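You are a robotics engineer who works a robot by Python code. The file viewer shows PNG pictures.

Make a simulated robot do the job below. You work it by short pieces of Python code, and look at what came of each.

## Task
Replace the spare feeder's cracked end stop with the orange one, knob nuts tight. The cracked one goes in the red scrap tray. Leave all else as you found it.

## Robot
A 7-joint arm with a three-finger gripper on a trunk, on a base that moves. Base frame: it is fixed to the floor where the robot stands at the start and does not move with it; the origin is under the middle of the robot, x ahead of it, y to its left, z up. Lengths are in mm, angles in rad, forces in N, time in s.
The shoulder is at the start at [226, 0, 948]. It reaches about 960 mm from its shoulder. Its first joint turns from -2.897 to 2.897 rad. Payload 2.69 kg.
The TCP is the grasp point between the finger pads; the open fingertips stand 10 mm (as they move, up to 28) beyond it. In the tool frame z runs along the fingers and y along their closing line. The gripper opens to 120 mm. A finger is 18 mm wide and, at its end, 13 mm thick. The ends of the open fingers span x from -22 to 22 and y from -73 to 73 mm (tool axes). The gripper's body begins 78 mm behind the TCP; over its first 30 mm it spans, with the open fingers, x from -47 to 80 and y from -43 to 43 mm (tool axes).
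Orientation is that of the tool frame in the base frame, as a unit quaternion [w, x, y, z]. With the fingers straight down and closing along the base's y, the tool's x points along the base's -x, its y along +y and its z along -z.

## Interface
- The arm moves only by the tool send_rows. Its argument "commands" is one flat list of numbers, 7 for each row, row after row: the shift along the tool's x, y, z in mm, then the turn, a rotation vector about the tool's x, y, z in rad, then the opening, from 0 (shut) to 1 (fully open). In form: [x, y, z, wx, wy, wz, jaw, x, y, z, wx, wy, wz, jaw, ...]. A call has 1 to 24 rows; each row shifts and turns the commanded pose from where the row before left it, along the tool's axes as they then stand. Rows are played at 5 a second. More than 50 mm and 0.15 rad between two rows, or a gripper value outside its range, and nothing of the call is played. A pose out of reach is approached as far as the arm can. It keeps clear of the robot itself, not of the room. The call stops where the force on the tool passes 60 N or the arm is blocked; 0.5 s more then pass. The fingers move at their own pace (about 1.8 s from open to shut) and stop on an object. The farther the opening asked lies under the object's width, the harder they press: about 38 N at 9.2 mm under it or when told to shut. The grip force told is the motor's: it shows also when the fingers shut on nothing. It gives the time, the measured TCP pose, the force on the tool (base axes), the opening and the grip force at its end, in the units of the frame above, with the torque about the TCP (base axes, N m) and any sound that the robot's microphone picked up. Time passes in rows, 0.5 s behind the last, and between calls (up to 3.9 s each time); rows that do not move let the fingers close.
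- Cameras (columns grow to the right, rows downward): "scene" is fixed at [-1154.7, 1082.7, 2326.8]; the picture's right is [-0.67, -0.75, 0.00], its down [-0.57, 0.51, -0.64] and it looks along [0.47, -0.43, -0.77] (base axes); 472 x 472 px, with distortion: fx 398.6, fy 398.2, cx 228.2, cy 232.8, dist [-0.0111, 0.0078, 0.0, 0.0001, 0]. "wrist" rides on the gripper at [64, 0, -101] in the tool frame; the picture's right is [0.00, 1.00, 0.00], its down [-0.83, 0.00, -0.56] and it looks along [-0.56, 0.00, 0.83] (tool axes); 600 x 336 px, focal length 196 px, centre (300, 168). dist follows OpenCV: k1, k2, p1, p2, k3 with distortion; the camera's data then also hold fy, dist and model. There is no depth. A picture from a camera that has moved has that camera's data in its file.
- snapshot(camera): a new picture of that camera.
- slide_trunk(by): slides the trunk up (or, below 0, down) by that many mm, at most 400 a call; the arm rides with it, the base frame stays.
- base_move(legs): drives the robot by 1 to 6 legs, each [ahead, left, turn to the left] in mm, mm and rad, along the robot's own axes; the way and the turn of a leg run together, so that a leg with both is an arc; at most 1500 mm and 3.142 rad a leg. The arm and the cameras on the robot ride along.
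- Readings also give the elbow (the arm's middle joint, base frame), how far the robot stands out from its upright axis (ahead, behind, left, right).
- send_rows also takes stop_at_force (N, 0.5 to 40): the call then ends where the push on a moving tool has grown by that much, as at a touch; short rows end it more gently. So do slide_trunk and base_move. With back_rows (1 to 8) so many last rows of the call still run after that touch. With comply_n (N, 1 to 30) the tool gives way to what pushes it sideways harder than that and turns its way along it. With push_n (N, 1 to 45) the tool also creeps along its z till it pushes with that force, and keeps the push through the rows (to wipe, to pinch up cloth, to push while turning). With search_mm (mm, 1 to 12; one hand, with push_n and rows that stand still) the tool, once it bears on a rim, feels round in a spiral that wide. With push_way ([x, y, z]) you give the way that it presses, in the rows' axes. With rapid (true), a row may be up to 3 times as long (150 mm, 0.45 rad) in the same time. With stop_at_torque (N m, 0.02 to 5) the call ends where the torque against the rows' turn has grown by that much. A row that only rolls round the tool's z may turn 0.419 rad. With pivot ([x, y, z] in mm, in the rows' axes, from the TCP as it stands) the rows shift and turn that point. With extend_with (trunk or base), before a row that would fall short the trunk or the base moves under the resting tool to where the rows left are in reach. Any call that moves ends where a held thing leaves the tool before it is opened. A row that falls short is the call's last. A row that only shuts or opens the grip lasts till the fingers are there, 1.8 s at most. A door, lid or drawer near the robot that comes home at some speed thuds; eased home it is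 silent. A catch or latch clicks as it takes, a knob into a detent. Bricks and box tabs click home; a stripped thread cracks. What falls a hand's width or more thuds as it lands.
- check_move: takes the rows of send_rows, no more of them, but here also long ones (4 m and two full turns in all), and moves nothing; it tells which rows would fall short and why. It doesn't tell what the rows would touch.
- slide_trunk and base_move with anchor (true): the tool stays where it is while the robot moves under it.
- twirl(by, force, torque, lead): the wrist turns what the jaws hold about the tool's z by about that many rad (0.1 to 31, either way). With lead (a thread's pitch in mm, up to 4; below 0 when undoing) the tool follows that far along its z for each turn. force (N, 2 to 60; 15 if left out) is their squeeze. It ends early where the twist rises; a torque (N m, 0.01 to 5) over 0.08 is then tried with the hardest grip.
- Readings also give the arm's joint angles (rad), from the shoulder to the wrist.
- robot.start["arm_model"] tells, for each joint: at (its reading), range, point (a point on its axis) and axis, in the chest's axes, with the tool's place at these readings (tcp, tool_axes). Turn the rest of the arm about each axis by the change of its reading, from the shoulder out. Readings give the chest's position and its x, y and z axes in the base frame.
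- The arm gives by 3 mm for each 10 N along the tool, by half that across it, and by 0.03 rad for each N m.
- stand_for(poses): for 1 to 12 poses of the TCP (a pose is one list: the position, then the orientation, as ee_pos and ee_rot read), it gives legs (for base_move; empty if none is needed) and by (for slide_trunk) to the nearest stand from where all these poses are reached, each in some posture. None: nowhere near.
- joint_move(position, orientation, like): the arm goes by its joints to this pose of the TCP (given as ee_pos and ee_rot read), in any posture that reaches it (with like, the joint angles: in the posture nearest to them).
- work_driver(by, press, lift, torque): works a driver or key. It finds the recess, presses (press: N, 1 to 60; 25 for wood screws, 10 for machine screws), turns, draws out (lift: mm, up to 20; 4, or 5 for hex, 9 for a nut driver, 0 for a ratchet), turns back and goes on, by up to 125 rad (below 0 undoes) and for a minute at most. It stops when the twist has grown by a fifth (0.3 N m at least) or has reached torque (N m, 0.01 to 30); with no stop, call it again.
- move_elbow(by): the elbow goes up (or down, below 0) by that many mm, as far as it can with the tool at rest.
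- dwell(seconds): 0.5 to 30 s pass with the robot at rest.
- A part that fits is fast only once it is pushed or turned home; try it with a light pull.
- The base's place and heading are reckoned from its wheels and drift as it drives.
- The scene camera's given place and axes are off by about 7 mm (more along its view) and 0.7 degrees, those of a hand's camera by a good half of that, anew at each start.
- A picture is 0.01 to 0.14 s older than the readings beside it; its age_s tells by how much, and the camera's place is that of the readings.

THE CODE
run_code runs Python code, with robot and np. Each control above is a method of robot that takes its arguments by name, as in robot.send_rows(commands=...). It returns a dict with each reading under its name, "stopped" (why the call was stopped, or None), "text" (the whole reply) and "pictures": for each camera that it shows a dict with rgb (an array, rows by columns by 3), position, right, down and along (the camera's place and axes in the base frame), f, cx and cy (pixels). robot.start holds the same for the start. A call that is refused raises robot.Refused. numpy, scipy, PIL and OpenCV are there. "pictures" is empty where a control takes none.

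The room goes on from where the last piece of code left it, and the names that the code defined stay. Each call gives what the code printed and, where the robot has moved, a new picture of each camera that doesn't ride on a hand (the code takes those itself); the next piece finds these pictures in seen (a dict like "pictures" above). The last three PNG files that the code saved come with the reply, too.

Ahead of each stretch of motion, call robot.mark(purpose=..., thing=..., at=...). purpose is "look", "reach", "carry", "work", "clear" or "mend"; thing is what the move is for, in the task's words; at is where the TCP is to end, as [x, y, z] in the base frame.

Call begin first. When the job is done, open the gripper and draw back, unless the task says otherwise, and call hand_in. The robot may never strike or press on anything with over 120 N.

Request:
begin()

```text
The code runs in /workdir/runs/start0.
time_s: 0.0
ee_pos: [399.9, 293.9, 1068.2]
ee_rot: [0.0, 0.0, 1.0, 0.0]
force: [0.6, -0.7, -0.6]
ft_torque: [0.0, 0.0, -0.02]
width: 120.0
finger_force: 0.1
joint angles: [0.084, 2.058, -0.901, 1.836, -0.86, 1.988, -1.059]
elbow: [533.6, 1.8, 1134.0]
trunk travel left (down, up): [-525.0, 88.0]
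robot x, y, heading: [1.2, -0.7, 0.003]
stands out: [612.0, 306.0, 375.0, 306.0]
chest position: [126.6, 0.5, 947.9]
chest axes: [[1.0, 0.0, 0.0], [0.0, 1.0, 0.0], [0.0, 0.0, 1.0]]
at 0 s; pictures: scene
```

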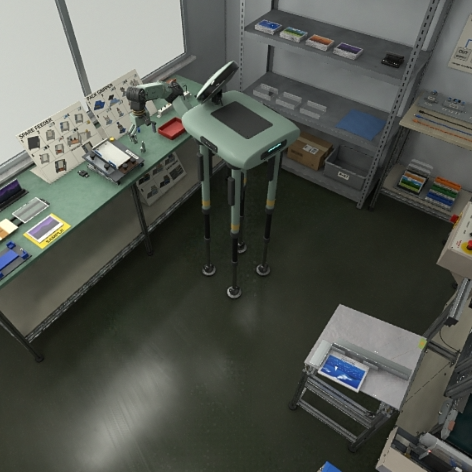

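```python
from PIL import Image
import json
print(robot.start.keys())
for k,v in robot.start.items():
    if k not in('pictures',): print(k, v)
s=robot.snapshot(camera='scene')
p=s['pictures']['scene']
print({k:v for k,v in p.items() if k!='rgb'})
im=Image.fromarray(p['rgb'])
im.crop((0,50,236,286)).resize((1180,1180),Image.LANCZOS).save('a.png')
w=robot.snapshot(camera='wrist')
pw=w['pictures']['wrist']
print({k:v for k,v in pw.items() if k!='rgb'})
Image.fromarray(pw['rgb']).resize((1800,1008),Image.LANCZOS).save('b.png')
```

```text
dict_keys(['stopped', 'text', 'time_s', 'ee_pos', 'ee_rot', 'force', 'ft_torque', 'width', 'finger_force', 'joint angles', 'elbow', 'trunk travel left (down, up)', 'robot x, y, heading', 'stands out', 'chest position', 'chest axes', 'pictures', 'arm_model'])
stopped None
text time_s: 0.0
ee_pos: [399.9, 293.9, 1068.2]
ee_rot: [0.0, 0.0, 1.0, 0.0]
force: [0.6, -0.7, -0.6]
ft_torque: [0.0, 0.0, -0.02]
width: 120.0
finger_force: 0.1
joint angles: [0.084, 2.058, -0.901, 1.836, -0.86, 1.988, -1.059]
elbow: [533.6, 1.8, 1134.0]
trunk travel left (down, up): [-525.0, 88.0]
robot x, y, heading: [1.2, -0.7, 0.003]
stands out: [612.0, 306.0, 375.0, 306.0]
chest position: [126.6, 0.5, 947.9]
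chest axes: [[1.0, 0.0, 0.0], [0.0, 1.0, 0.0], [0.0, 0.0, 1.0]]
time_s 0.0
ee_pos [399.9, 293.9, 1068.2]
ee_rot [0.0, 0.0, 1.0, 0.0]
force [0.6, -0.7, -0.6]
ft_torque [0.0, 0.0, -0.02]
width 120.0
finger_force 0.1
joint angles [0.084, 2.058, -0.901, 1.836, -0.86, 1.988, -1.059]
elbow [533.6, 1.8, 1134.0]
trunk travel left (down, up) [-525.0, 88.0]
robot x, y, heading [1.2, -0.7, 0.003]
stands out [612.0, 306.0, 375.0, 306.0]
chest position [126.6, 0.5, 947.9]
chest axes [[1.0, 0.0, 0.0], [0.0, 1.0, 0.0], [0.0, 0.0, 1.0]]
arm_model {'at': [0.08395, 2.05844, -0.90024, 1.83696, -0.85975, 1.9888, -1.05854], 'range': [[-2.86234, 2.86234], [-1.15192, 2.16421], [-2.56563, 2.56563], [0.03491, 2.56563], [-2.86234, 2.86234], [-2.00713, 2.00713], [-3.00197, 3.00197]], 'point': [[100.0, 0.0, 100.0], [100.0, 0.0, 0.0], [195.1, -8.0, 50.6], [409.0, 1.7, 188.1], [385.3, 98.4, 255.9], [275.6, 293.3, 355.4], [275.6, 293.4, 285.4]], 'axis': [[0.0, 0.0, -1.0], [-0.0839, -0.9965, 0.0], [0.8803, -0.0741, 0.4686], [-0.4179, -0.5885, 0.6921], [-0.4481, 0.7962, 0.4065], [-0.8715, -0.4903, -0.0003], [0.0, 0.0007, -1.0]], 'slides': [False, False, False, False, False, False, False], 'tcp': [275.5, 293.5, 120.0], 'tool_axes': [[-1.0, -0.0002, 0.0], [-0.0002, 1.0, 0.0007], [0.0, 0.0007, -1.0]]}
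{'position': array([-1154.7,  1082.7,  2326.8]), 'right': array([-0.6668, -0.7452,  0.    ]), 'down': array([-0.5742,  0.5138, -0.6375]), 'along': array([ 0.475 , -0.4251, -0.7705]), 'f': 398.6, 'cx': 228.2, 'cy': 232.8, 'fy': 398.2, 'dist': array([-0.0111,  0.0078,  0.    ,  0.0001,  0.    ]), 'model': 'radial', 'age_s': 0.061}
{'position': array([ 336. ,  294.1, 1168.1]), 'right': array([-4.e-03,  1.e+00,  1.e-04]), 'down': array([0.8305, 0.0032, 0.557 ]), 'along': array([ 0.557 ,  0.0023, -0.8306]), 'f': 196.2, 'cx': 300.0, 'cy': 168.0, 'age_s': 0.029}
at 0 s; pictures: a.png, b.png
```

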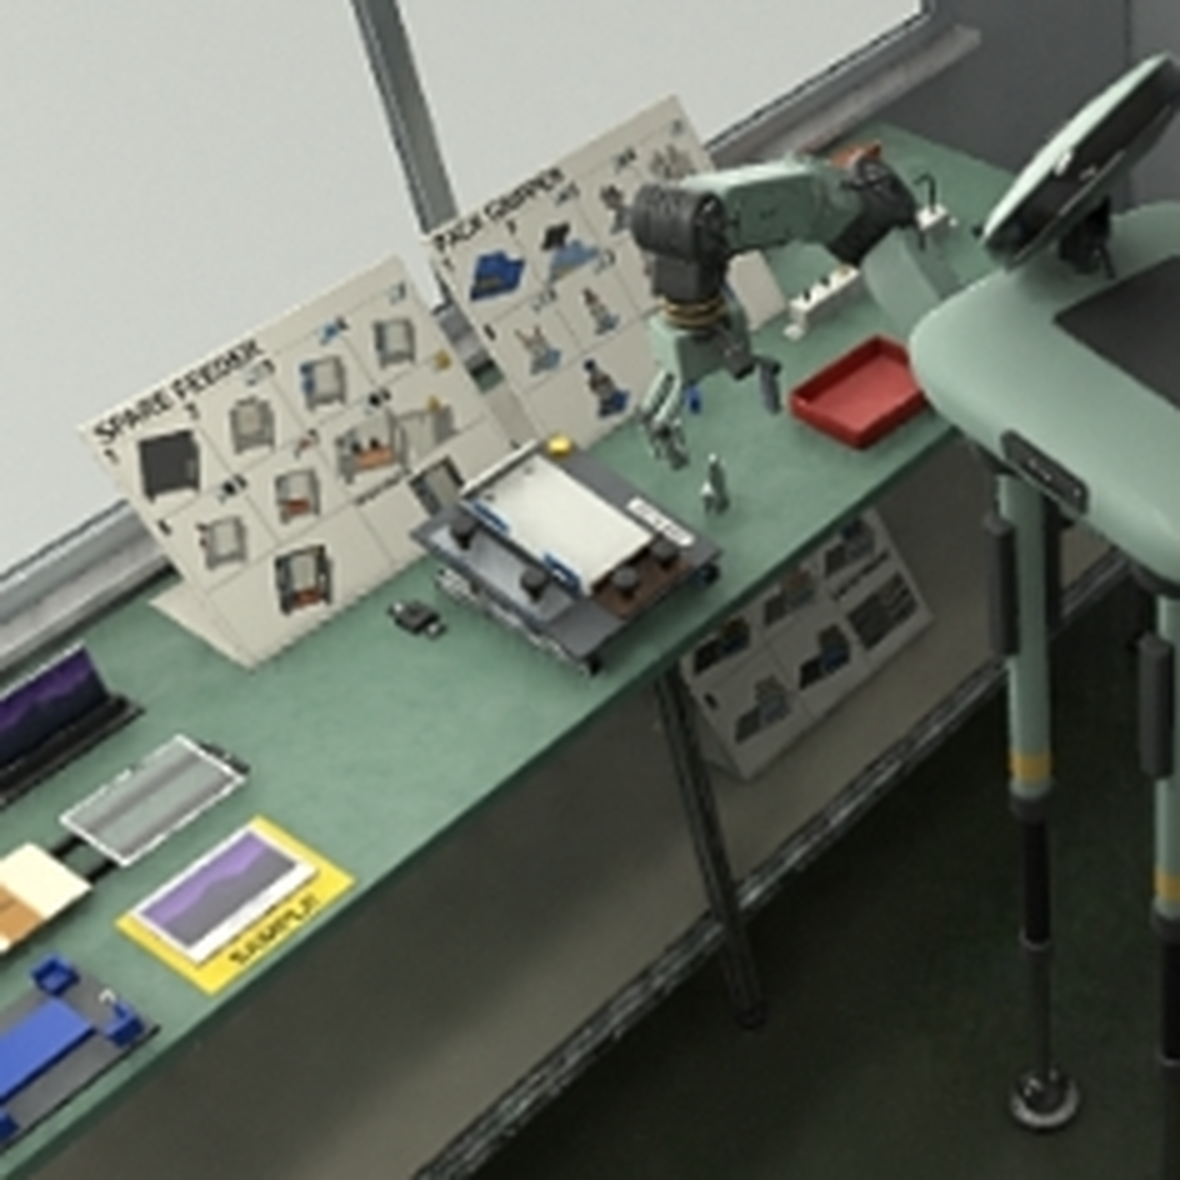

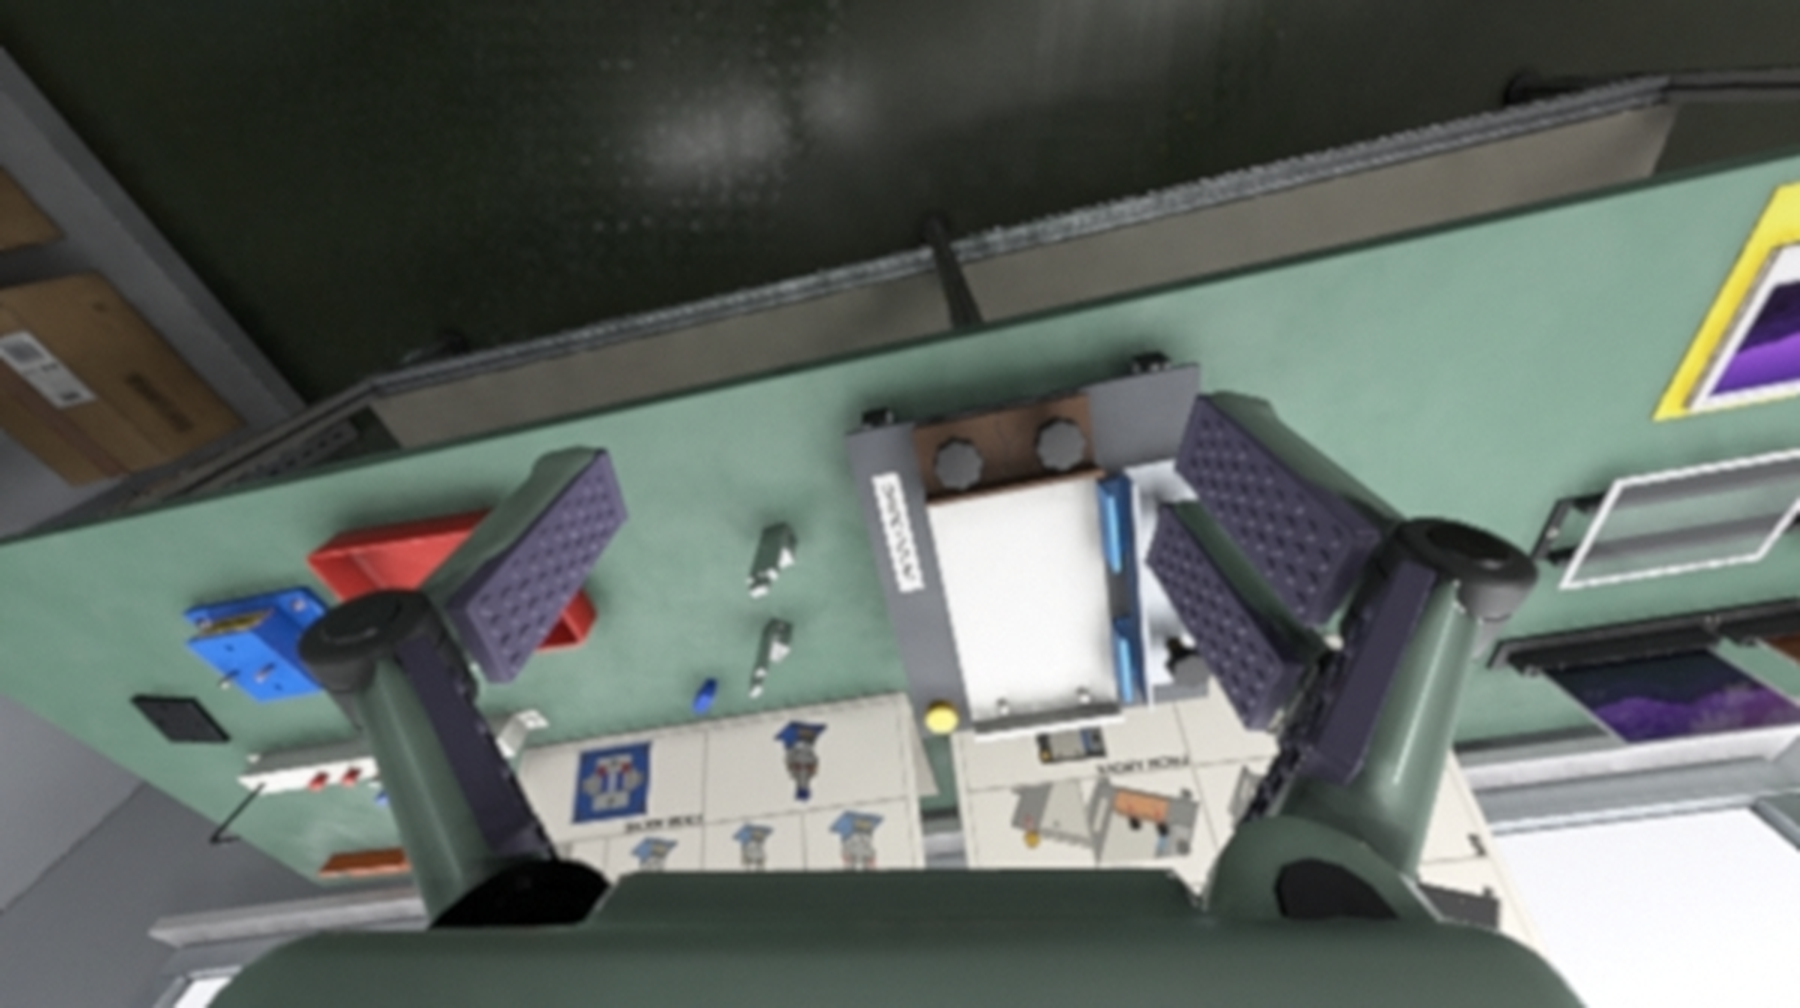

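```python
import cv2
def snap(cam,n=6):
    ps=[robot.snapshot(camera=cam)['pictures'][cam] for _ in range(n)]
    p=dict(ps[-1]); p['rgb']=np.mean([q['rgb'].astype(float) for q in ps],0)
    return p
def show(p,box=None,z=3,name='a.png',rot=False,gam=1.0,grid=None):
    a=np.clip(p['rgb'],0,255)/255.
    a=(a**gam*255).astype(np.uint8)
    im=Image.fromarray(a)
    if box is None: box=(0,0,im.width,im.height)
    im=im.crop(box); im=im.resize((int(im.width*z),int(im.height*z)),Image.BICUBIC)
    if grid:
        from PIL import ImageDraw
        d=ImageDraw.Draw(im)
        for u in range((box[0]//grid+1)*grid,box[2],grid):
            X=(u+.5-box[0])*z; d.line([(X,0),(X,8)],fill=(255,255,0)); d.text((X+2,8),str(u),fill=(255,255,0))
        for v in range((box[1]//grid+1)*grid,box[3],grid):
            Y=(v+.5-box[1])*z; d.line([(0,Y),(8,Y)],fill=(255,255,0)); d.text((10,Y-5),str(v),fill=(255,255,0))
    if rot: im=im.rotate(180)
    im.save(name)
S0=snap('scene',8); W0=snap('wrist',8)
show(S0,(10,60,210,200),7,'a.png',grid=10)
show(W0,(270,100,450,300),6,'b.png',rot=True)
show(W0,(30,150,290,310),6,'c.png',rot=True)
```

```text
at 0 s; pictures: a.png, b.png, c.png
```

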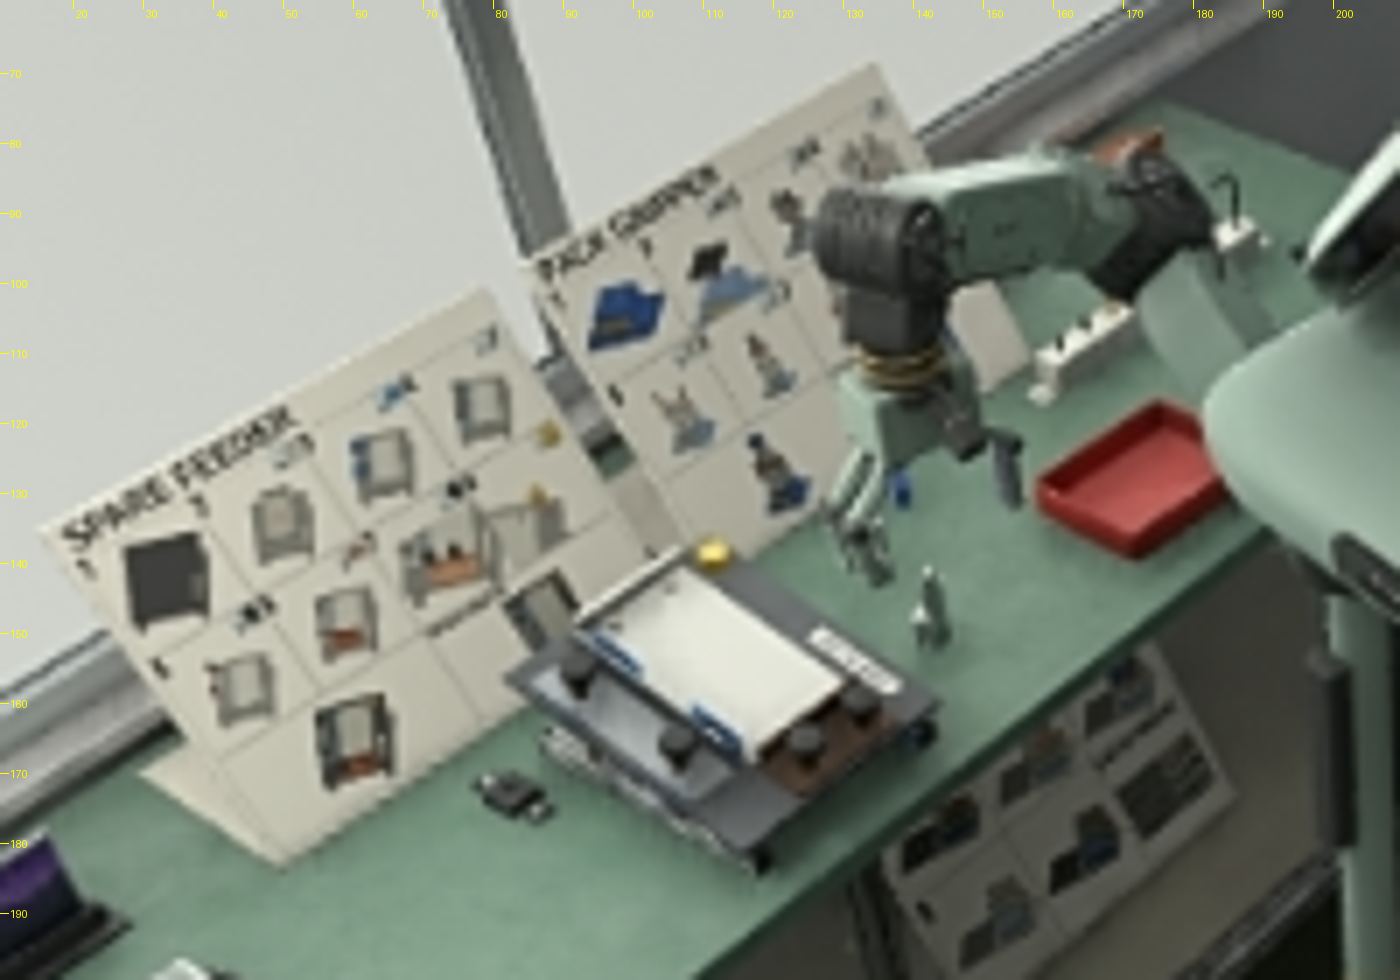

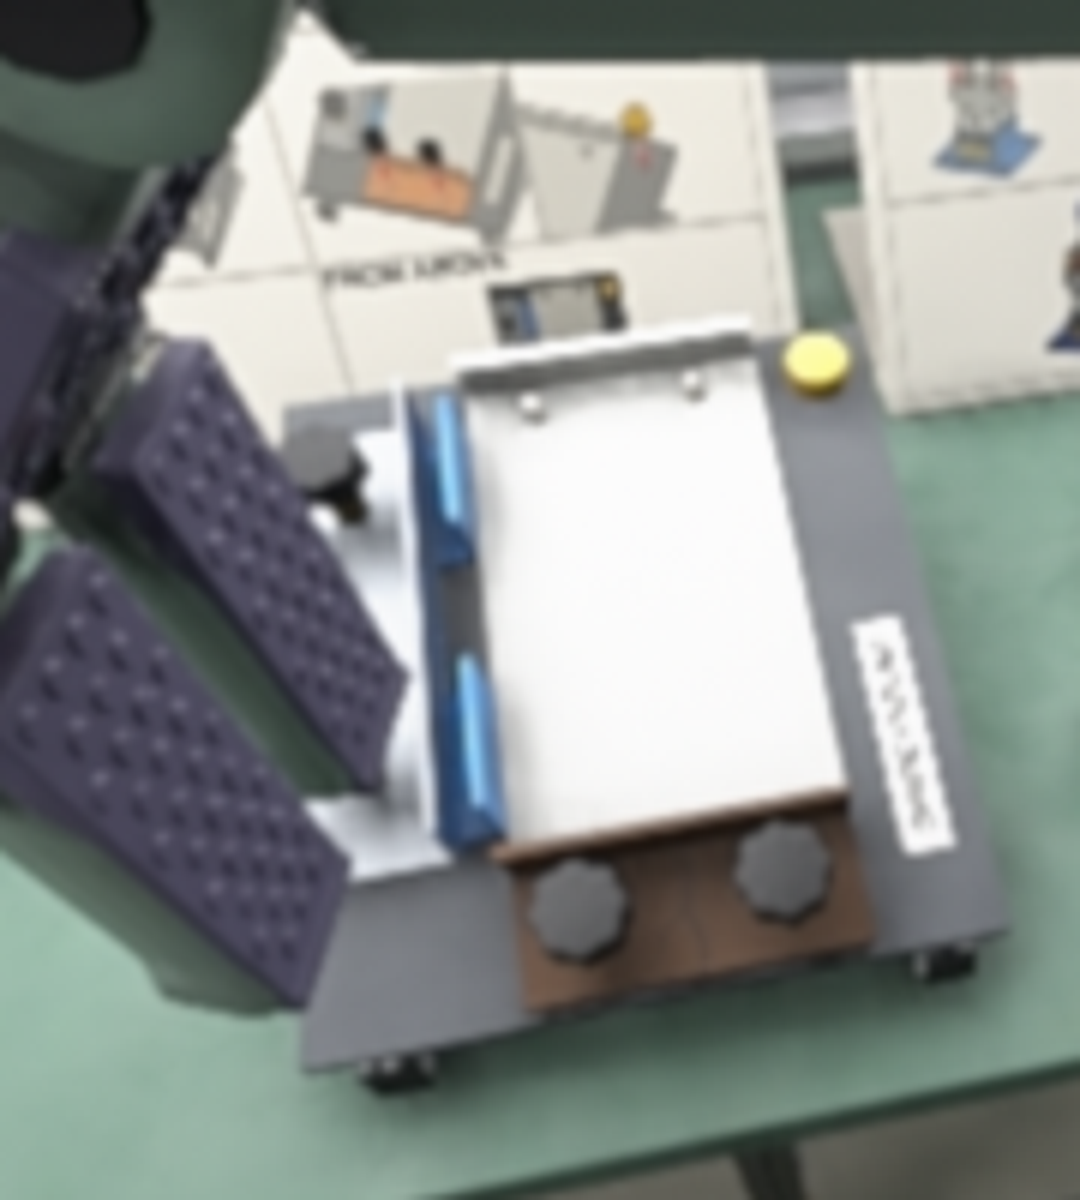

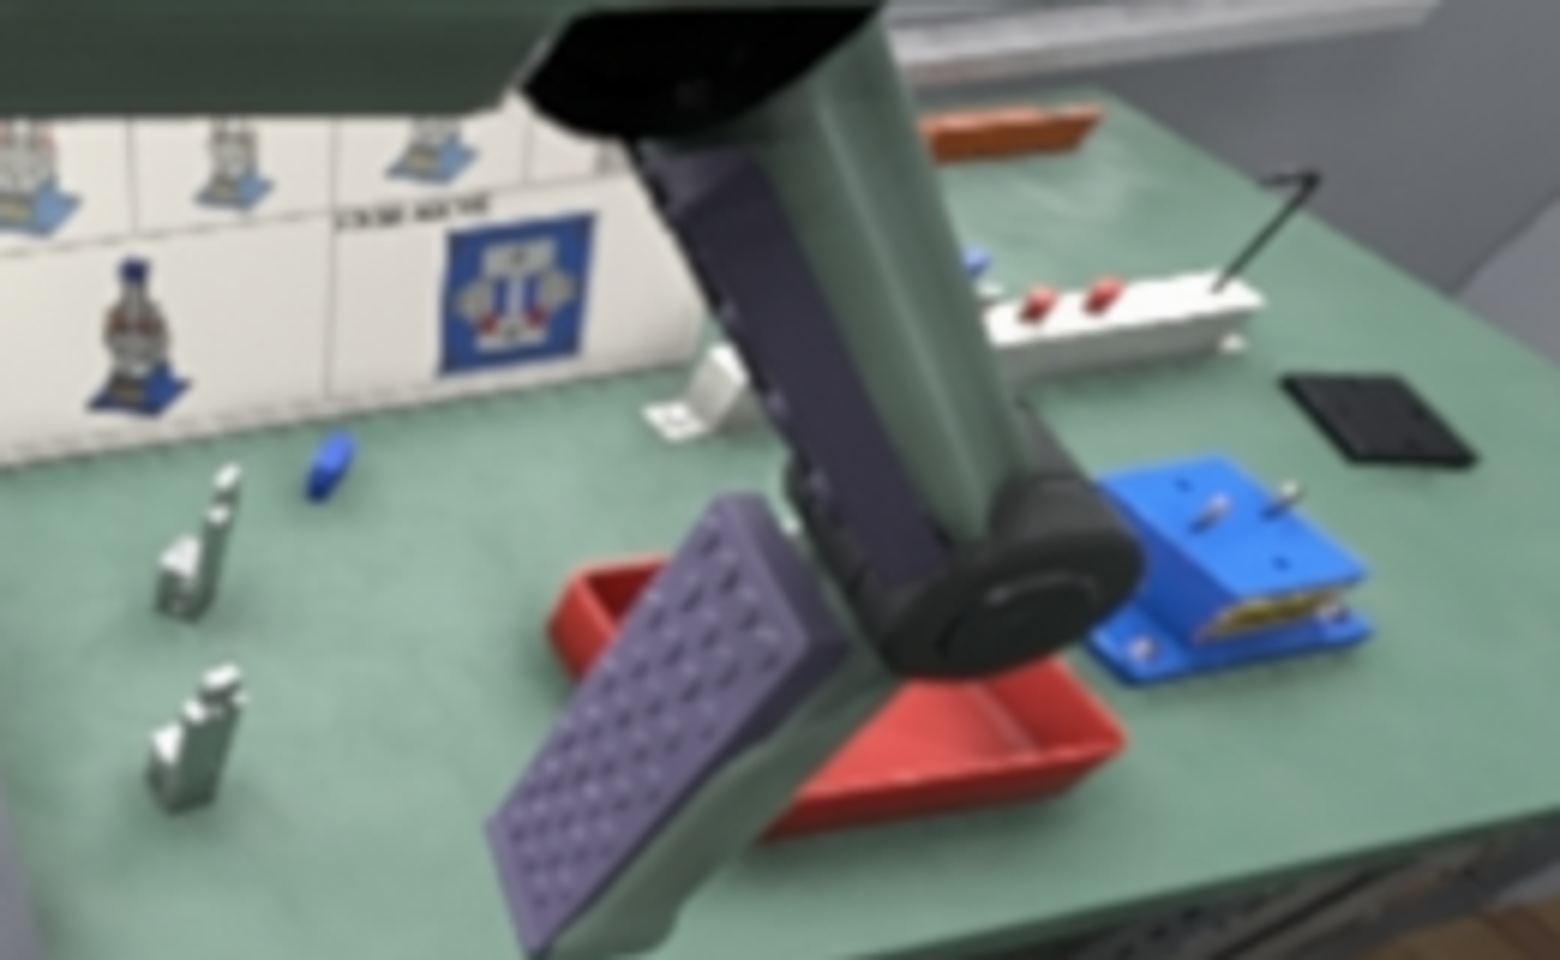

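```python
def ray(p,u,v):
    x=(u-p['cx'])/p['f']; y=(v-p['cy'])/p.get('fy',p['f'])
    if 'dist' in p:
        q=cv2.undistortPoints(np.array([[[x,y]]],float),np.eye(3),np.array(p['dist'],float))[0,0]; x,y=q
    d=np.array(p['along'])+x*np.array(p['right'])+y*np.array(p['down'])
    return np.array(p['position'],float), d/np.linalg.norm(d)
def tri(*rs):
    A=np.zeros((3,3));b=np.zeros(3)
    for o,d in rs:
        M=np.eye(3)-np.outer(d,d);A+=M;b+=M@o
    X=np.linalg.solve(A,b)
    return X,[float(np.linalg.norm(np.cross(X-o,d)).round(1)) for o,d in rs]
def onz(p,u,v,z):
    o,d=ray(p,u,v); return o+d*(z-o[2])/d[2]
def proj(p,X):
    d=np.array(X,float)-p['position']; z=d@p['along']
    x=d@p['right']/z;y=d@p['down']/z
    if 'dist' in p:
        r2=x*x+y*y;k=1+p['dist'][0]*r2+p['dist'][1]*r2*r2;x*=k;y*=k
    return np.array([p['cx']+p['f']*x,p['cy']+p.get('fy',p['f'])*y])
np.set_printoptions(precision=1,suppress=True)
sa=lambda x,y:(x/7+10,y/7+60)
wb=lambda x,y:((1080-x)/6+270,(1200-y)/6+100)
wc=lambda x,y:((1560-x)/6+30,(960-y)/6+150)
for n,s,w in [('yellow',sa(712,550),wb(817,360)),('kA',sa(805,739),wb(580,908)),('kB',sa(860,696),wb(783,870)),
  ('deckFL',sa(748,850),wb(303,1073)),('deckFR',sa(941,704),wb(1008,934)),
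  ('trayNL',sa(1135,535),wc(700,830)),('trayFL',sa(1037,485),wc(555,600)),('orangeR',sa(1160,134),wc(1104,108)),
  ('bench corner',sa(1165,100),wc(1098,90)),('blue',sa(902,490),wc(328,470)),('key',sa(1235,177),wc(1315,178)),('rackfoot',sa(1040,397),wc(672,420))]:
    print(n,*tri(ray(S0,*s),ray(W0,*w)))
```

```text
yellow [702.2 325.6 901. ] [0.7, 0.7]
kA [490.8 382.9 868.9] [5.5, 5.5]
kB [500.8 324.8 873.5] [5.9, 5.9]
deckFL [455.9 468.2 828.1] [6.9, 6.9]
deckFR [509.5 253.8 817.7] [7.0, 7.0]
trayNL [611.8 -20.4 782.4] [9.5, 9.5]
trayFL [794.5 -35.1 731.8] [8.6, 8.6]
orangeR [1133.  -439.3  808.8] [9.7, 9.7]
bench corner [1236.  -519.2  775.2] [9.7, 9.7]
blue [671.3 161.1 900.5] [3.5, 3.5]
key [ 943.  -397.2  859.5] [9.2, 9.2]
rackfoot [ 921.6 -129.5  736.2] [6.3, 6.3]
at 0 s; pictures: none, as the robot has not moved
```

```python
from PIL import ImageDraw
def projN(p,X):
    d=X-p['position']; z=d@p['along']
    x=d@p['right']/z;y=d@p['down']/z
    if 'dist' in p:
        r2=x*x+y*y;k=1+p['dist'][0]*r2+p['dist'][1]*r2*r2;x=x*k;y=y*k
    u=p['cx']+p['f']*x; v=p['cy']+p.get('fy',p['f'])*y
    u[z<=0]=-99
    return u,v
def top(p,z,xr,yr,s=1.0,name='a.png',step=50,gam=1.0,marks=()):
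    xs=np.arange(xr[1],xr[0],-1/s); ys=np.arange(yr[1],yr[0],-1/s)
    X,Y=np.meshgrid(xs,ys,indexing='ij')
    u,v=projN(p,np.stack([X,Y,np.full_like(X,z)],-1))
    a=cv2.remap(np.clip(p['rgb'],0,255).astype(np.float32),(u-.5).astype(np.float32),(v-.5).astype(np.float32),cv2.INTER_CUBIC)
    im=Image.fromarray(((np.clip(a,0,255)/255)**gam*255).astype(np.uint8)); d=ImageDraw.Draw(im)
    for x in np.arange(np.ceil(xr[0]/step)*step,xr[1],step):
        r=(xr[1]-x)*s; d.line([(0,r),(10,r)],fill=(255,255,0)); d.text((12,r-5),'%d'%x,fill=(255,255,0))
        for y in np.arange(np.ceil(yr[0]/step)*step,yr[1],step):
            c=(yr[1]-y)*s; d.ellipse([c-1,r-1,c+1,r+1],fill=(255,0,255))
    for y in np.arange(np.ceil(yr[0]/step)*step,yr[1],step):
        c=(yr[1]-y)*s; d.line([(c,0),(c,10)],fill=(255,255,0)); d.text((c-8,12),'%d'%y,fill=(255,255,0))
    for m in marks:
        r=(xr[1]-m[0])*s;c=(yr[1]-m[1])*s; d.line([(c-6,r),(c+6,r)],fill=(0,255,255)); d.line([(c,r-6),(c,r+6)],fill=(0,255,255))
    im.save(name)
top(S0,770,(200,1400),(-750,900),0.9,'a.png',100)
top(W0,770,(200,1400),(-750,900),0.9,'b.png',100)
show(S0,None,3,'c.png',gam=0.8)
```

```text
at 0 s; pictures: a.png, b.png, c.png
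```

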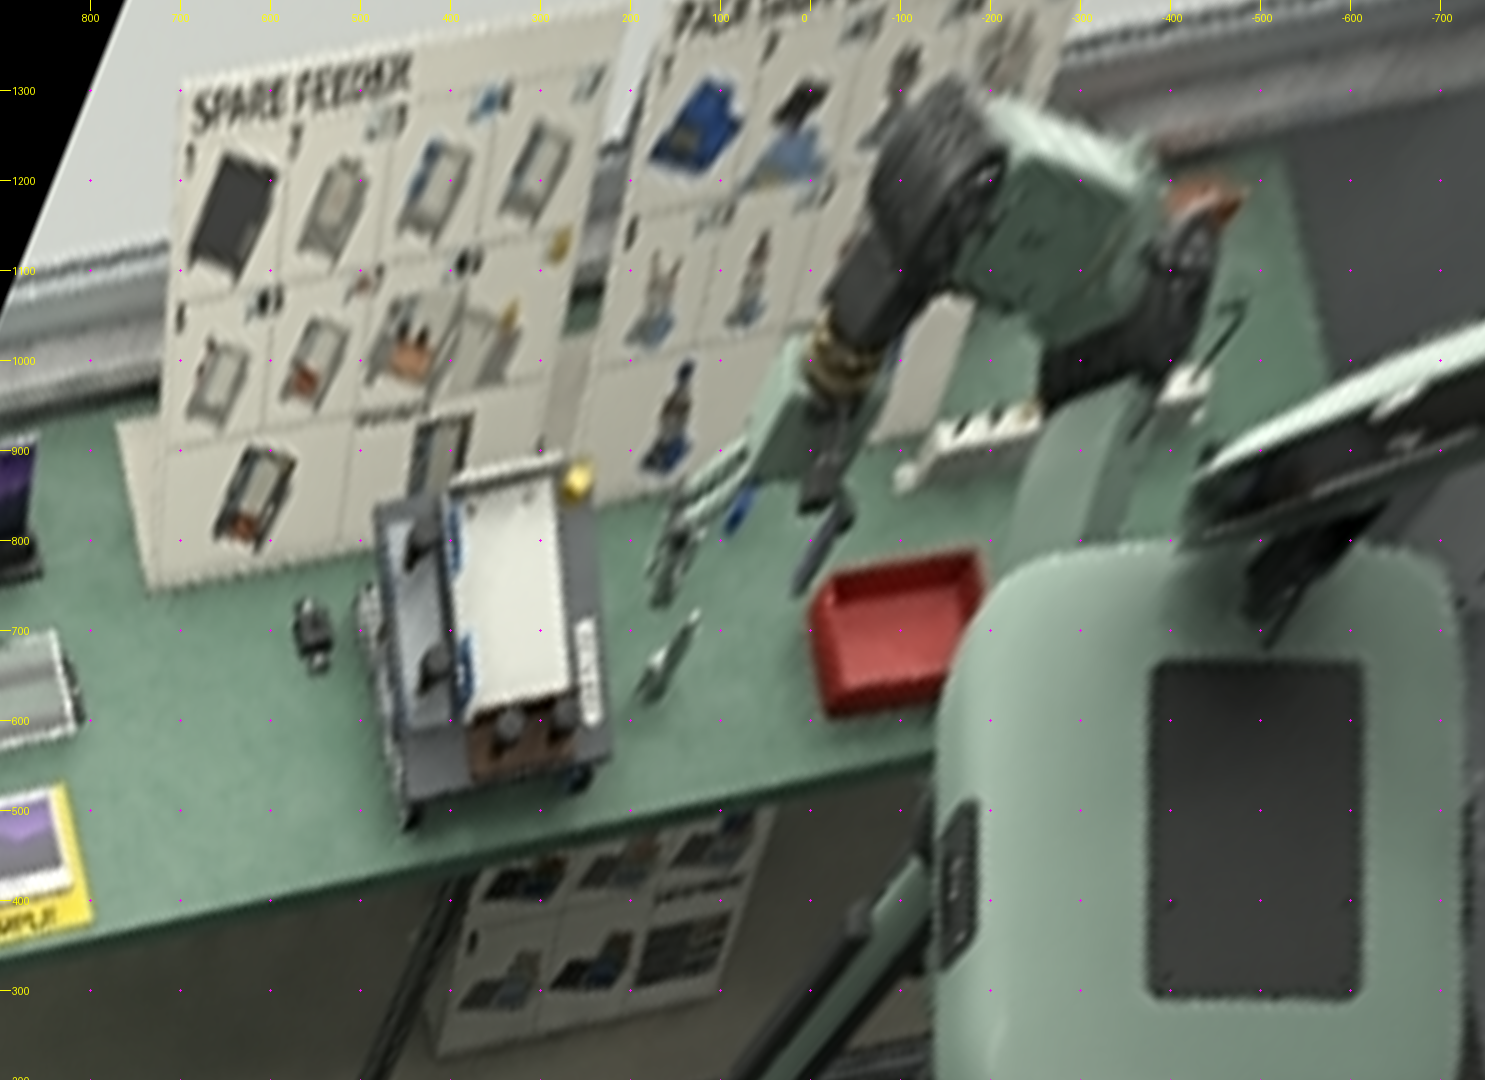

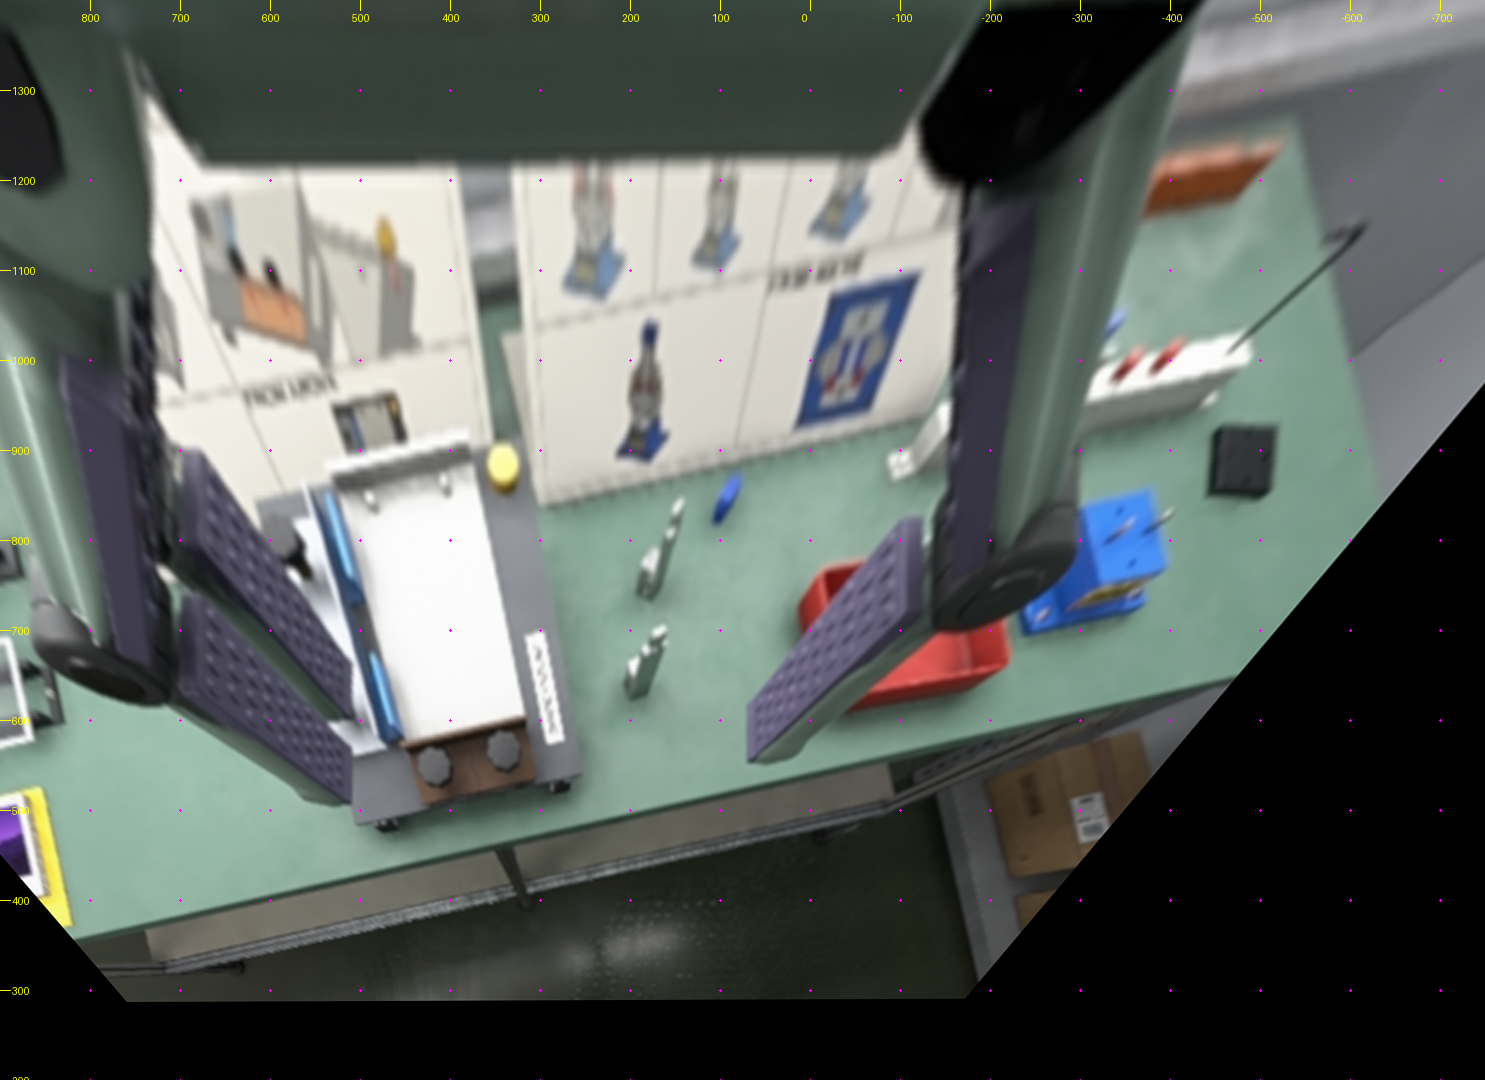

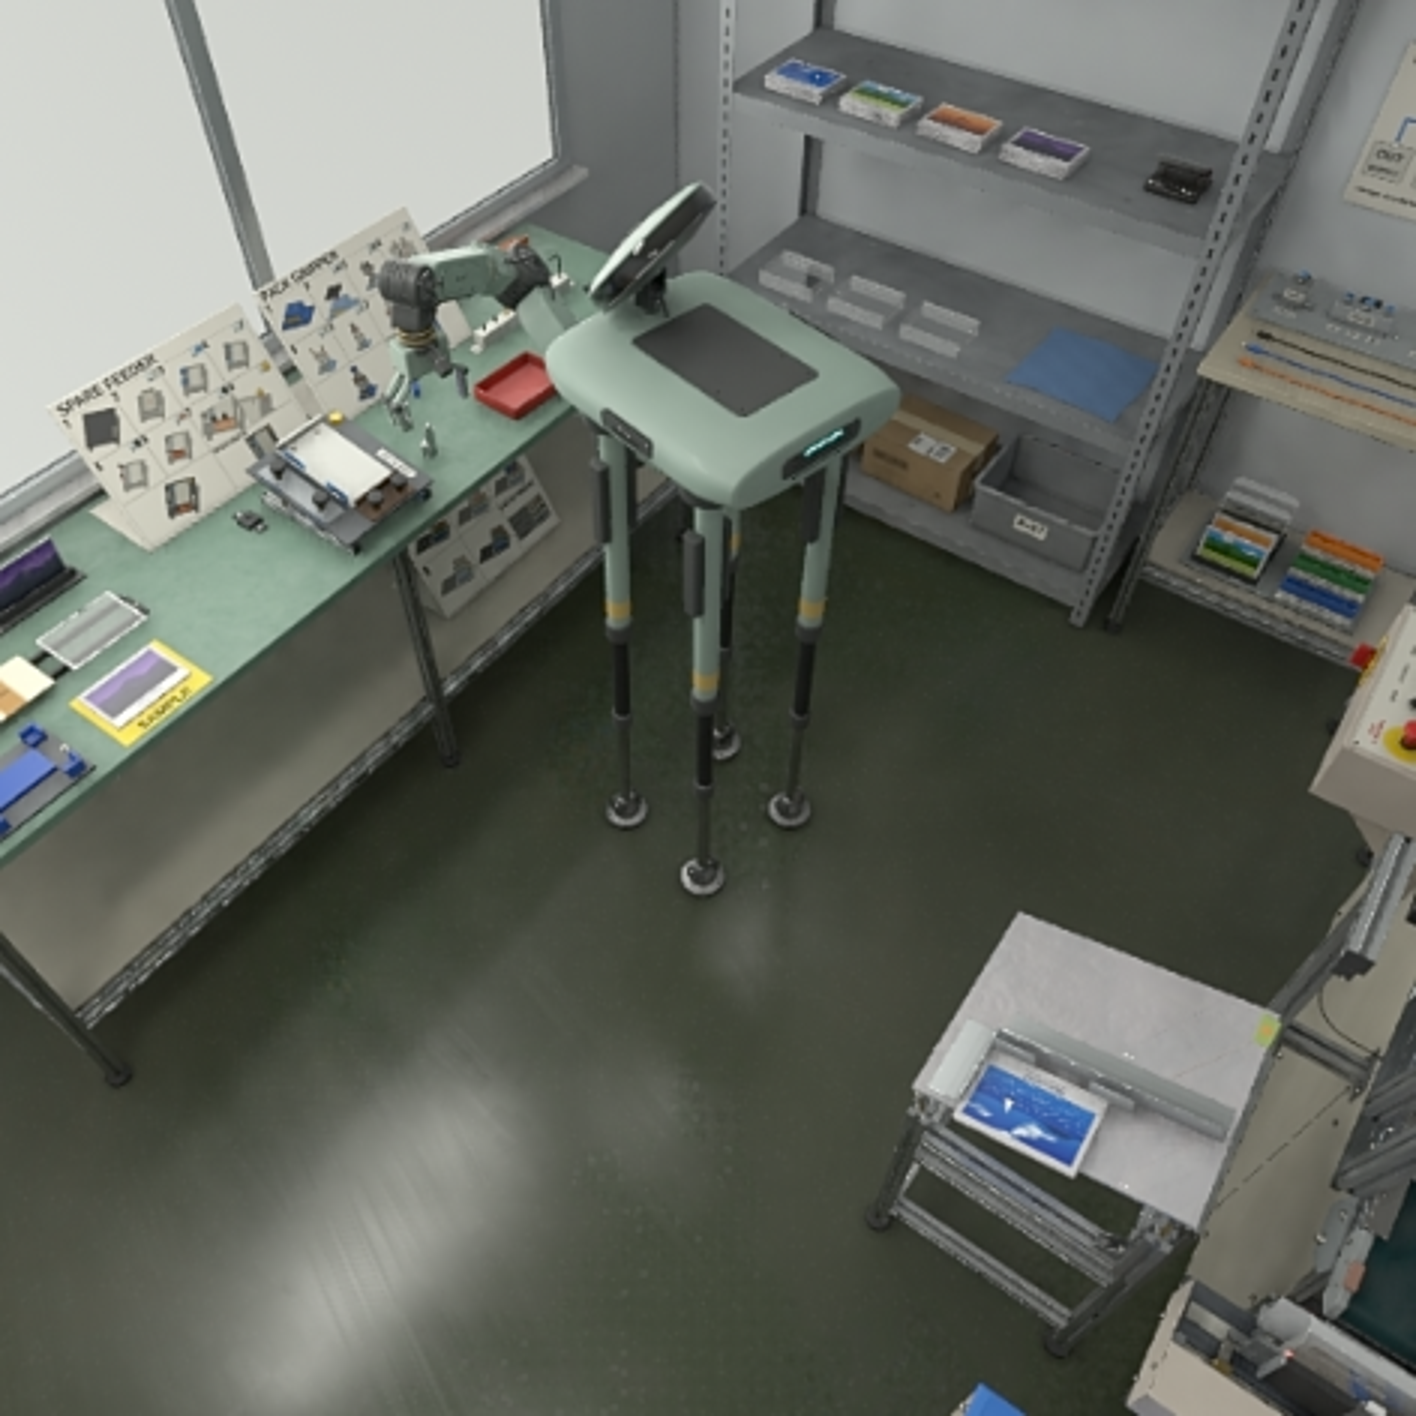

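```python
def pl(p,a,b):
    n=np.cross(ray(p,*a)[1],ray(p,*b)[1]); return n/np.linalg.norm(n)
def unit(v): v=np.array(v,float); return v/np.linalg.norm(v)
L=pl(W0,wb(303,1073),wb(283,407)); R_=pl(W0,wb(1008,934),wb(858,325))
d=unit(np.cross(L,R_)); print(np.round(d,3).tolist(), np.degrees(np.arcsin(d[2])), np.degrees(np.arctan(d[1]/d[0])))
F=pl(W0,wb(303,1073),wb(1008,934)); e=unit(np.cross(F,[0,0,1])); print(np.round(e,3).tolist(), np.degrees(np.arctan(e[0]/e[1])))
for n_ in (L,R_):
    d=unit(np.cross(n_,e)); print(np.degrees(np.arcsin(d[2])))
show(S0,(75,125,155,195),16,'a.png',gam=0.7,grid=10)
show(W0,(275,110,410,255),9,'b.png',gam=0.8,grid=10)
```

```text
[-0.952, -0.208, -0.225] -12.993939491843443 12.333326424639274
[-0.216, 0.976, 0.0] -12.479909517445527
12.639792497405754
-13.739549612590107
at 0 s; pictures: a.png, b.png
```

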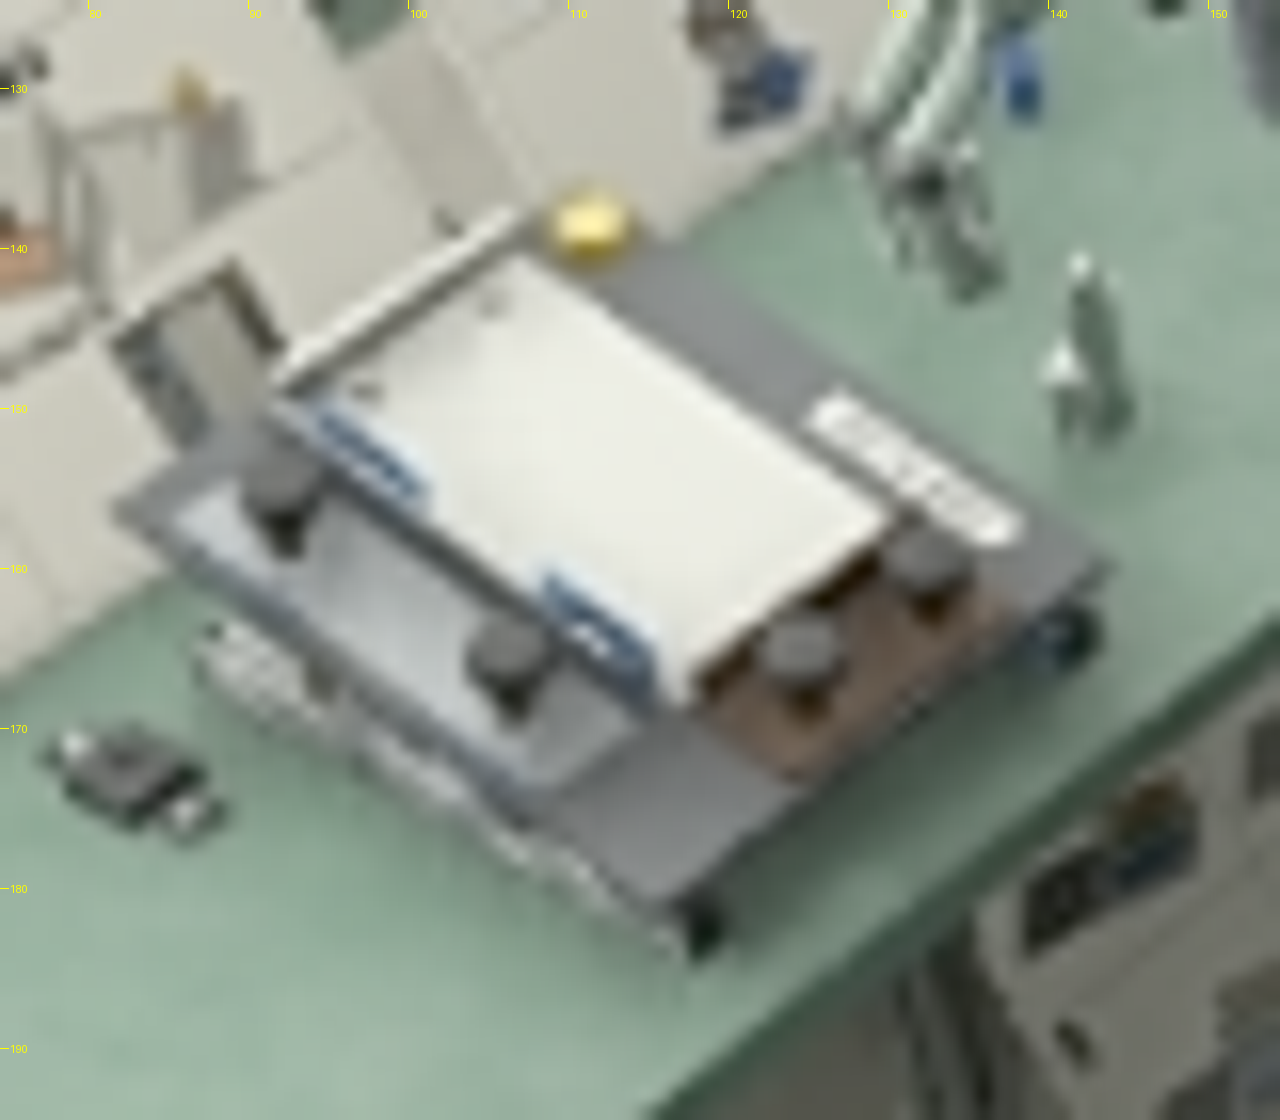

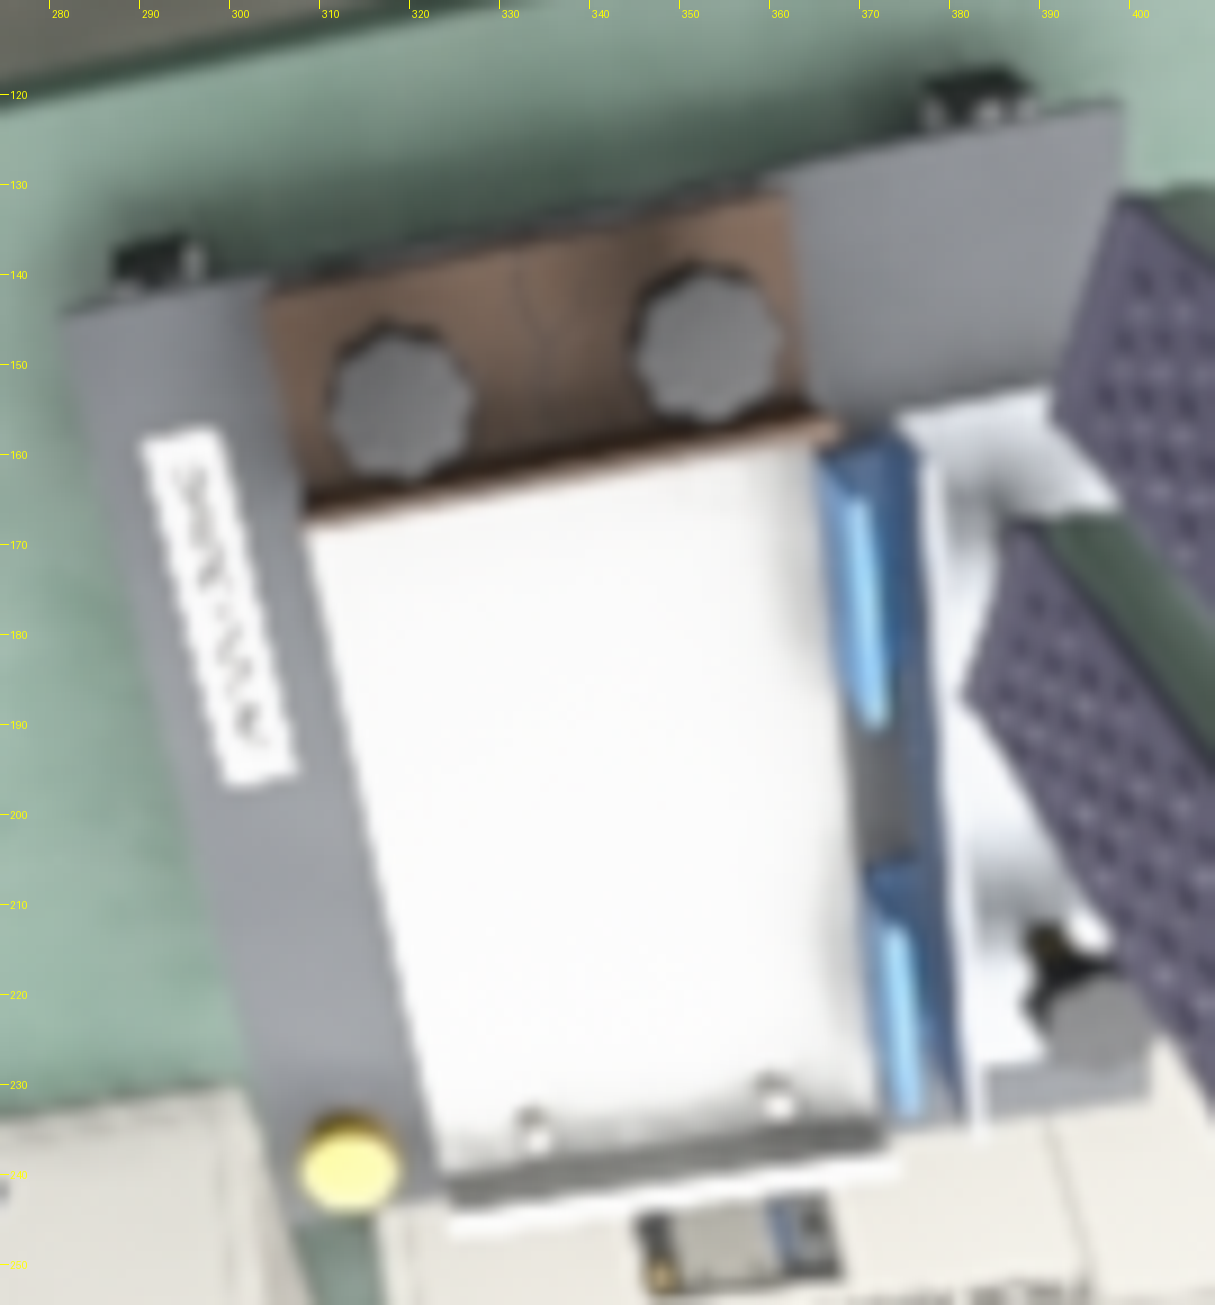

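```python
from scipy.spatial.transform import Rotation as Rot, Slerp
def Q(R): q=Rot.from_matrix(R).as_quat(); return [float(q[3]),float(q[0]),float(q[1]),float(q[2])]
def RM(q): return Rot.from_quat([q[1],q[2],q[3],q[0]]).as_matrix()
def frame(z,y):
    z=unit(z); y=np.array(y,float); y=unit(y-z*(y@z)); return np.stack([np.cross(y,z),y,z],1)
for nme,(x,y),z in [('shelf foot',(1078,622),0),('shelf2 foot',(1113,628),0),('benchleg',(450,763),0),('benchleg2',(120,1080),0),('footFL',(627,812),10),('footBL',(702,878),10),('footBR',(790,812),10),('footFR',(722,745),10),('low shelf edge',(850,505),120)]:
    print(nme,onz(S0,x/3,y/3,z))
def deckframe(hd,tl):
    hd,tl=np.radians([hd,tl]); f=np.array([np.cos(hd),np.sin(hd),0]); e=np.array([-np.sin(hd),np.cos(hd),0])
    s=f*np.cos(tl)+np.array([0,0,np.sin(tl)]); return s,e,np.cross(s,e),f
s_,e_,n_,f_=deckframe(12.4,13)
Rk=frame(-n_,e_); 
P=[[491,383,885]+Q(Rk),[501,325,885]+Q(Rk),[520,358,880]+Q(frame(-n_,s_)),[520,358,880]+Q(frame(-n_,-s_)),[680,-100,830]+Q(frame([0,0,-1],f_)),[1160,-420,820]+Q(frame([0,0,-1],f_)),[1160,-420,940]+Q(frame([0,0,-1],f_))]
r=robot.stand_for(poses=P); print(r)
r=robot.stand_for(poses=P[-2:]); print(r)
```

```text
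shelf foot [ -223.1 -1160.3     0. ]
shelf2 foot [ -298.4 -1211.8     0. ]
benchleg [506.8 357.1   0. ]
benchleg2 [ 293.8 1303.3    0. ]
footFL [106.7 134.   10. ]
footBL [-141.3  123.5   10. ]
footBR [-146.7 -149.2   10. ]
footFR [ 102.9 -165.1   10. ]
low shelf edge [ 418.7 -939.5  120. ]
{'stopped': None, 'text': 'legs: None\nby: None', 'legs': None, 'by': None, 'pictures': {}}
{'stopped': None, 'text': 'legs: [[375.0, -600.0, 0.0]]\nby: 0.0', 'legs': [[375.0, -600.0, 0.0]], 'by': 0.0, 'pictures': {}}
at 0 s; pictures: scene
```

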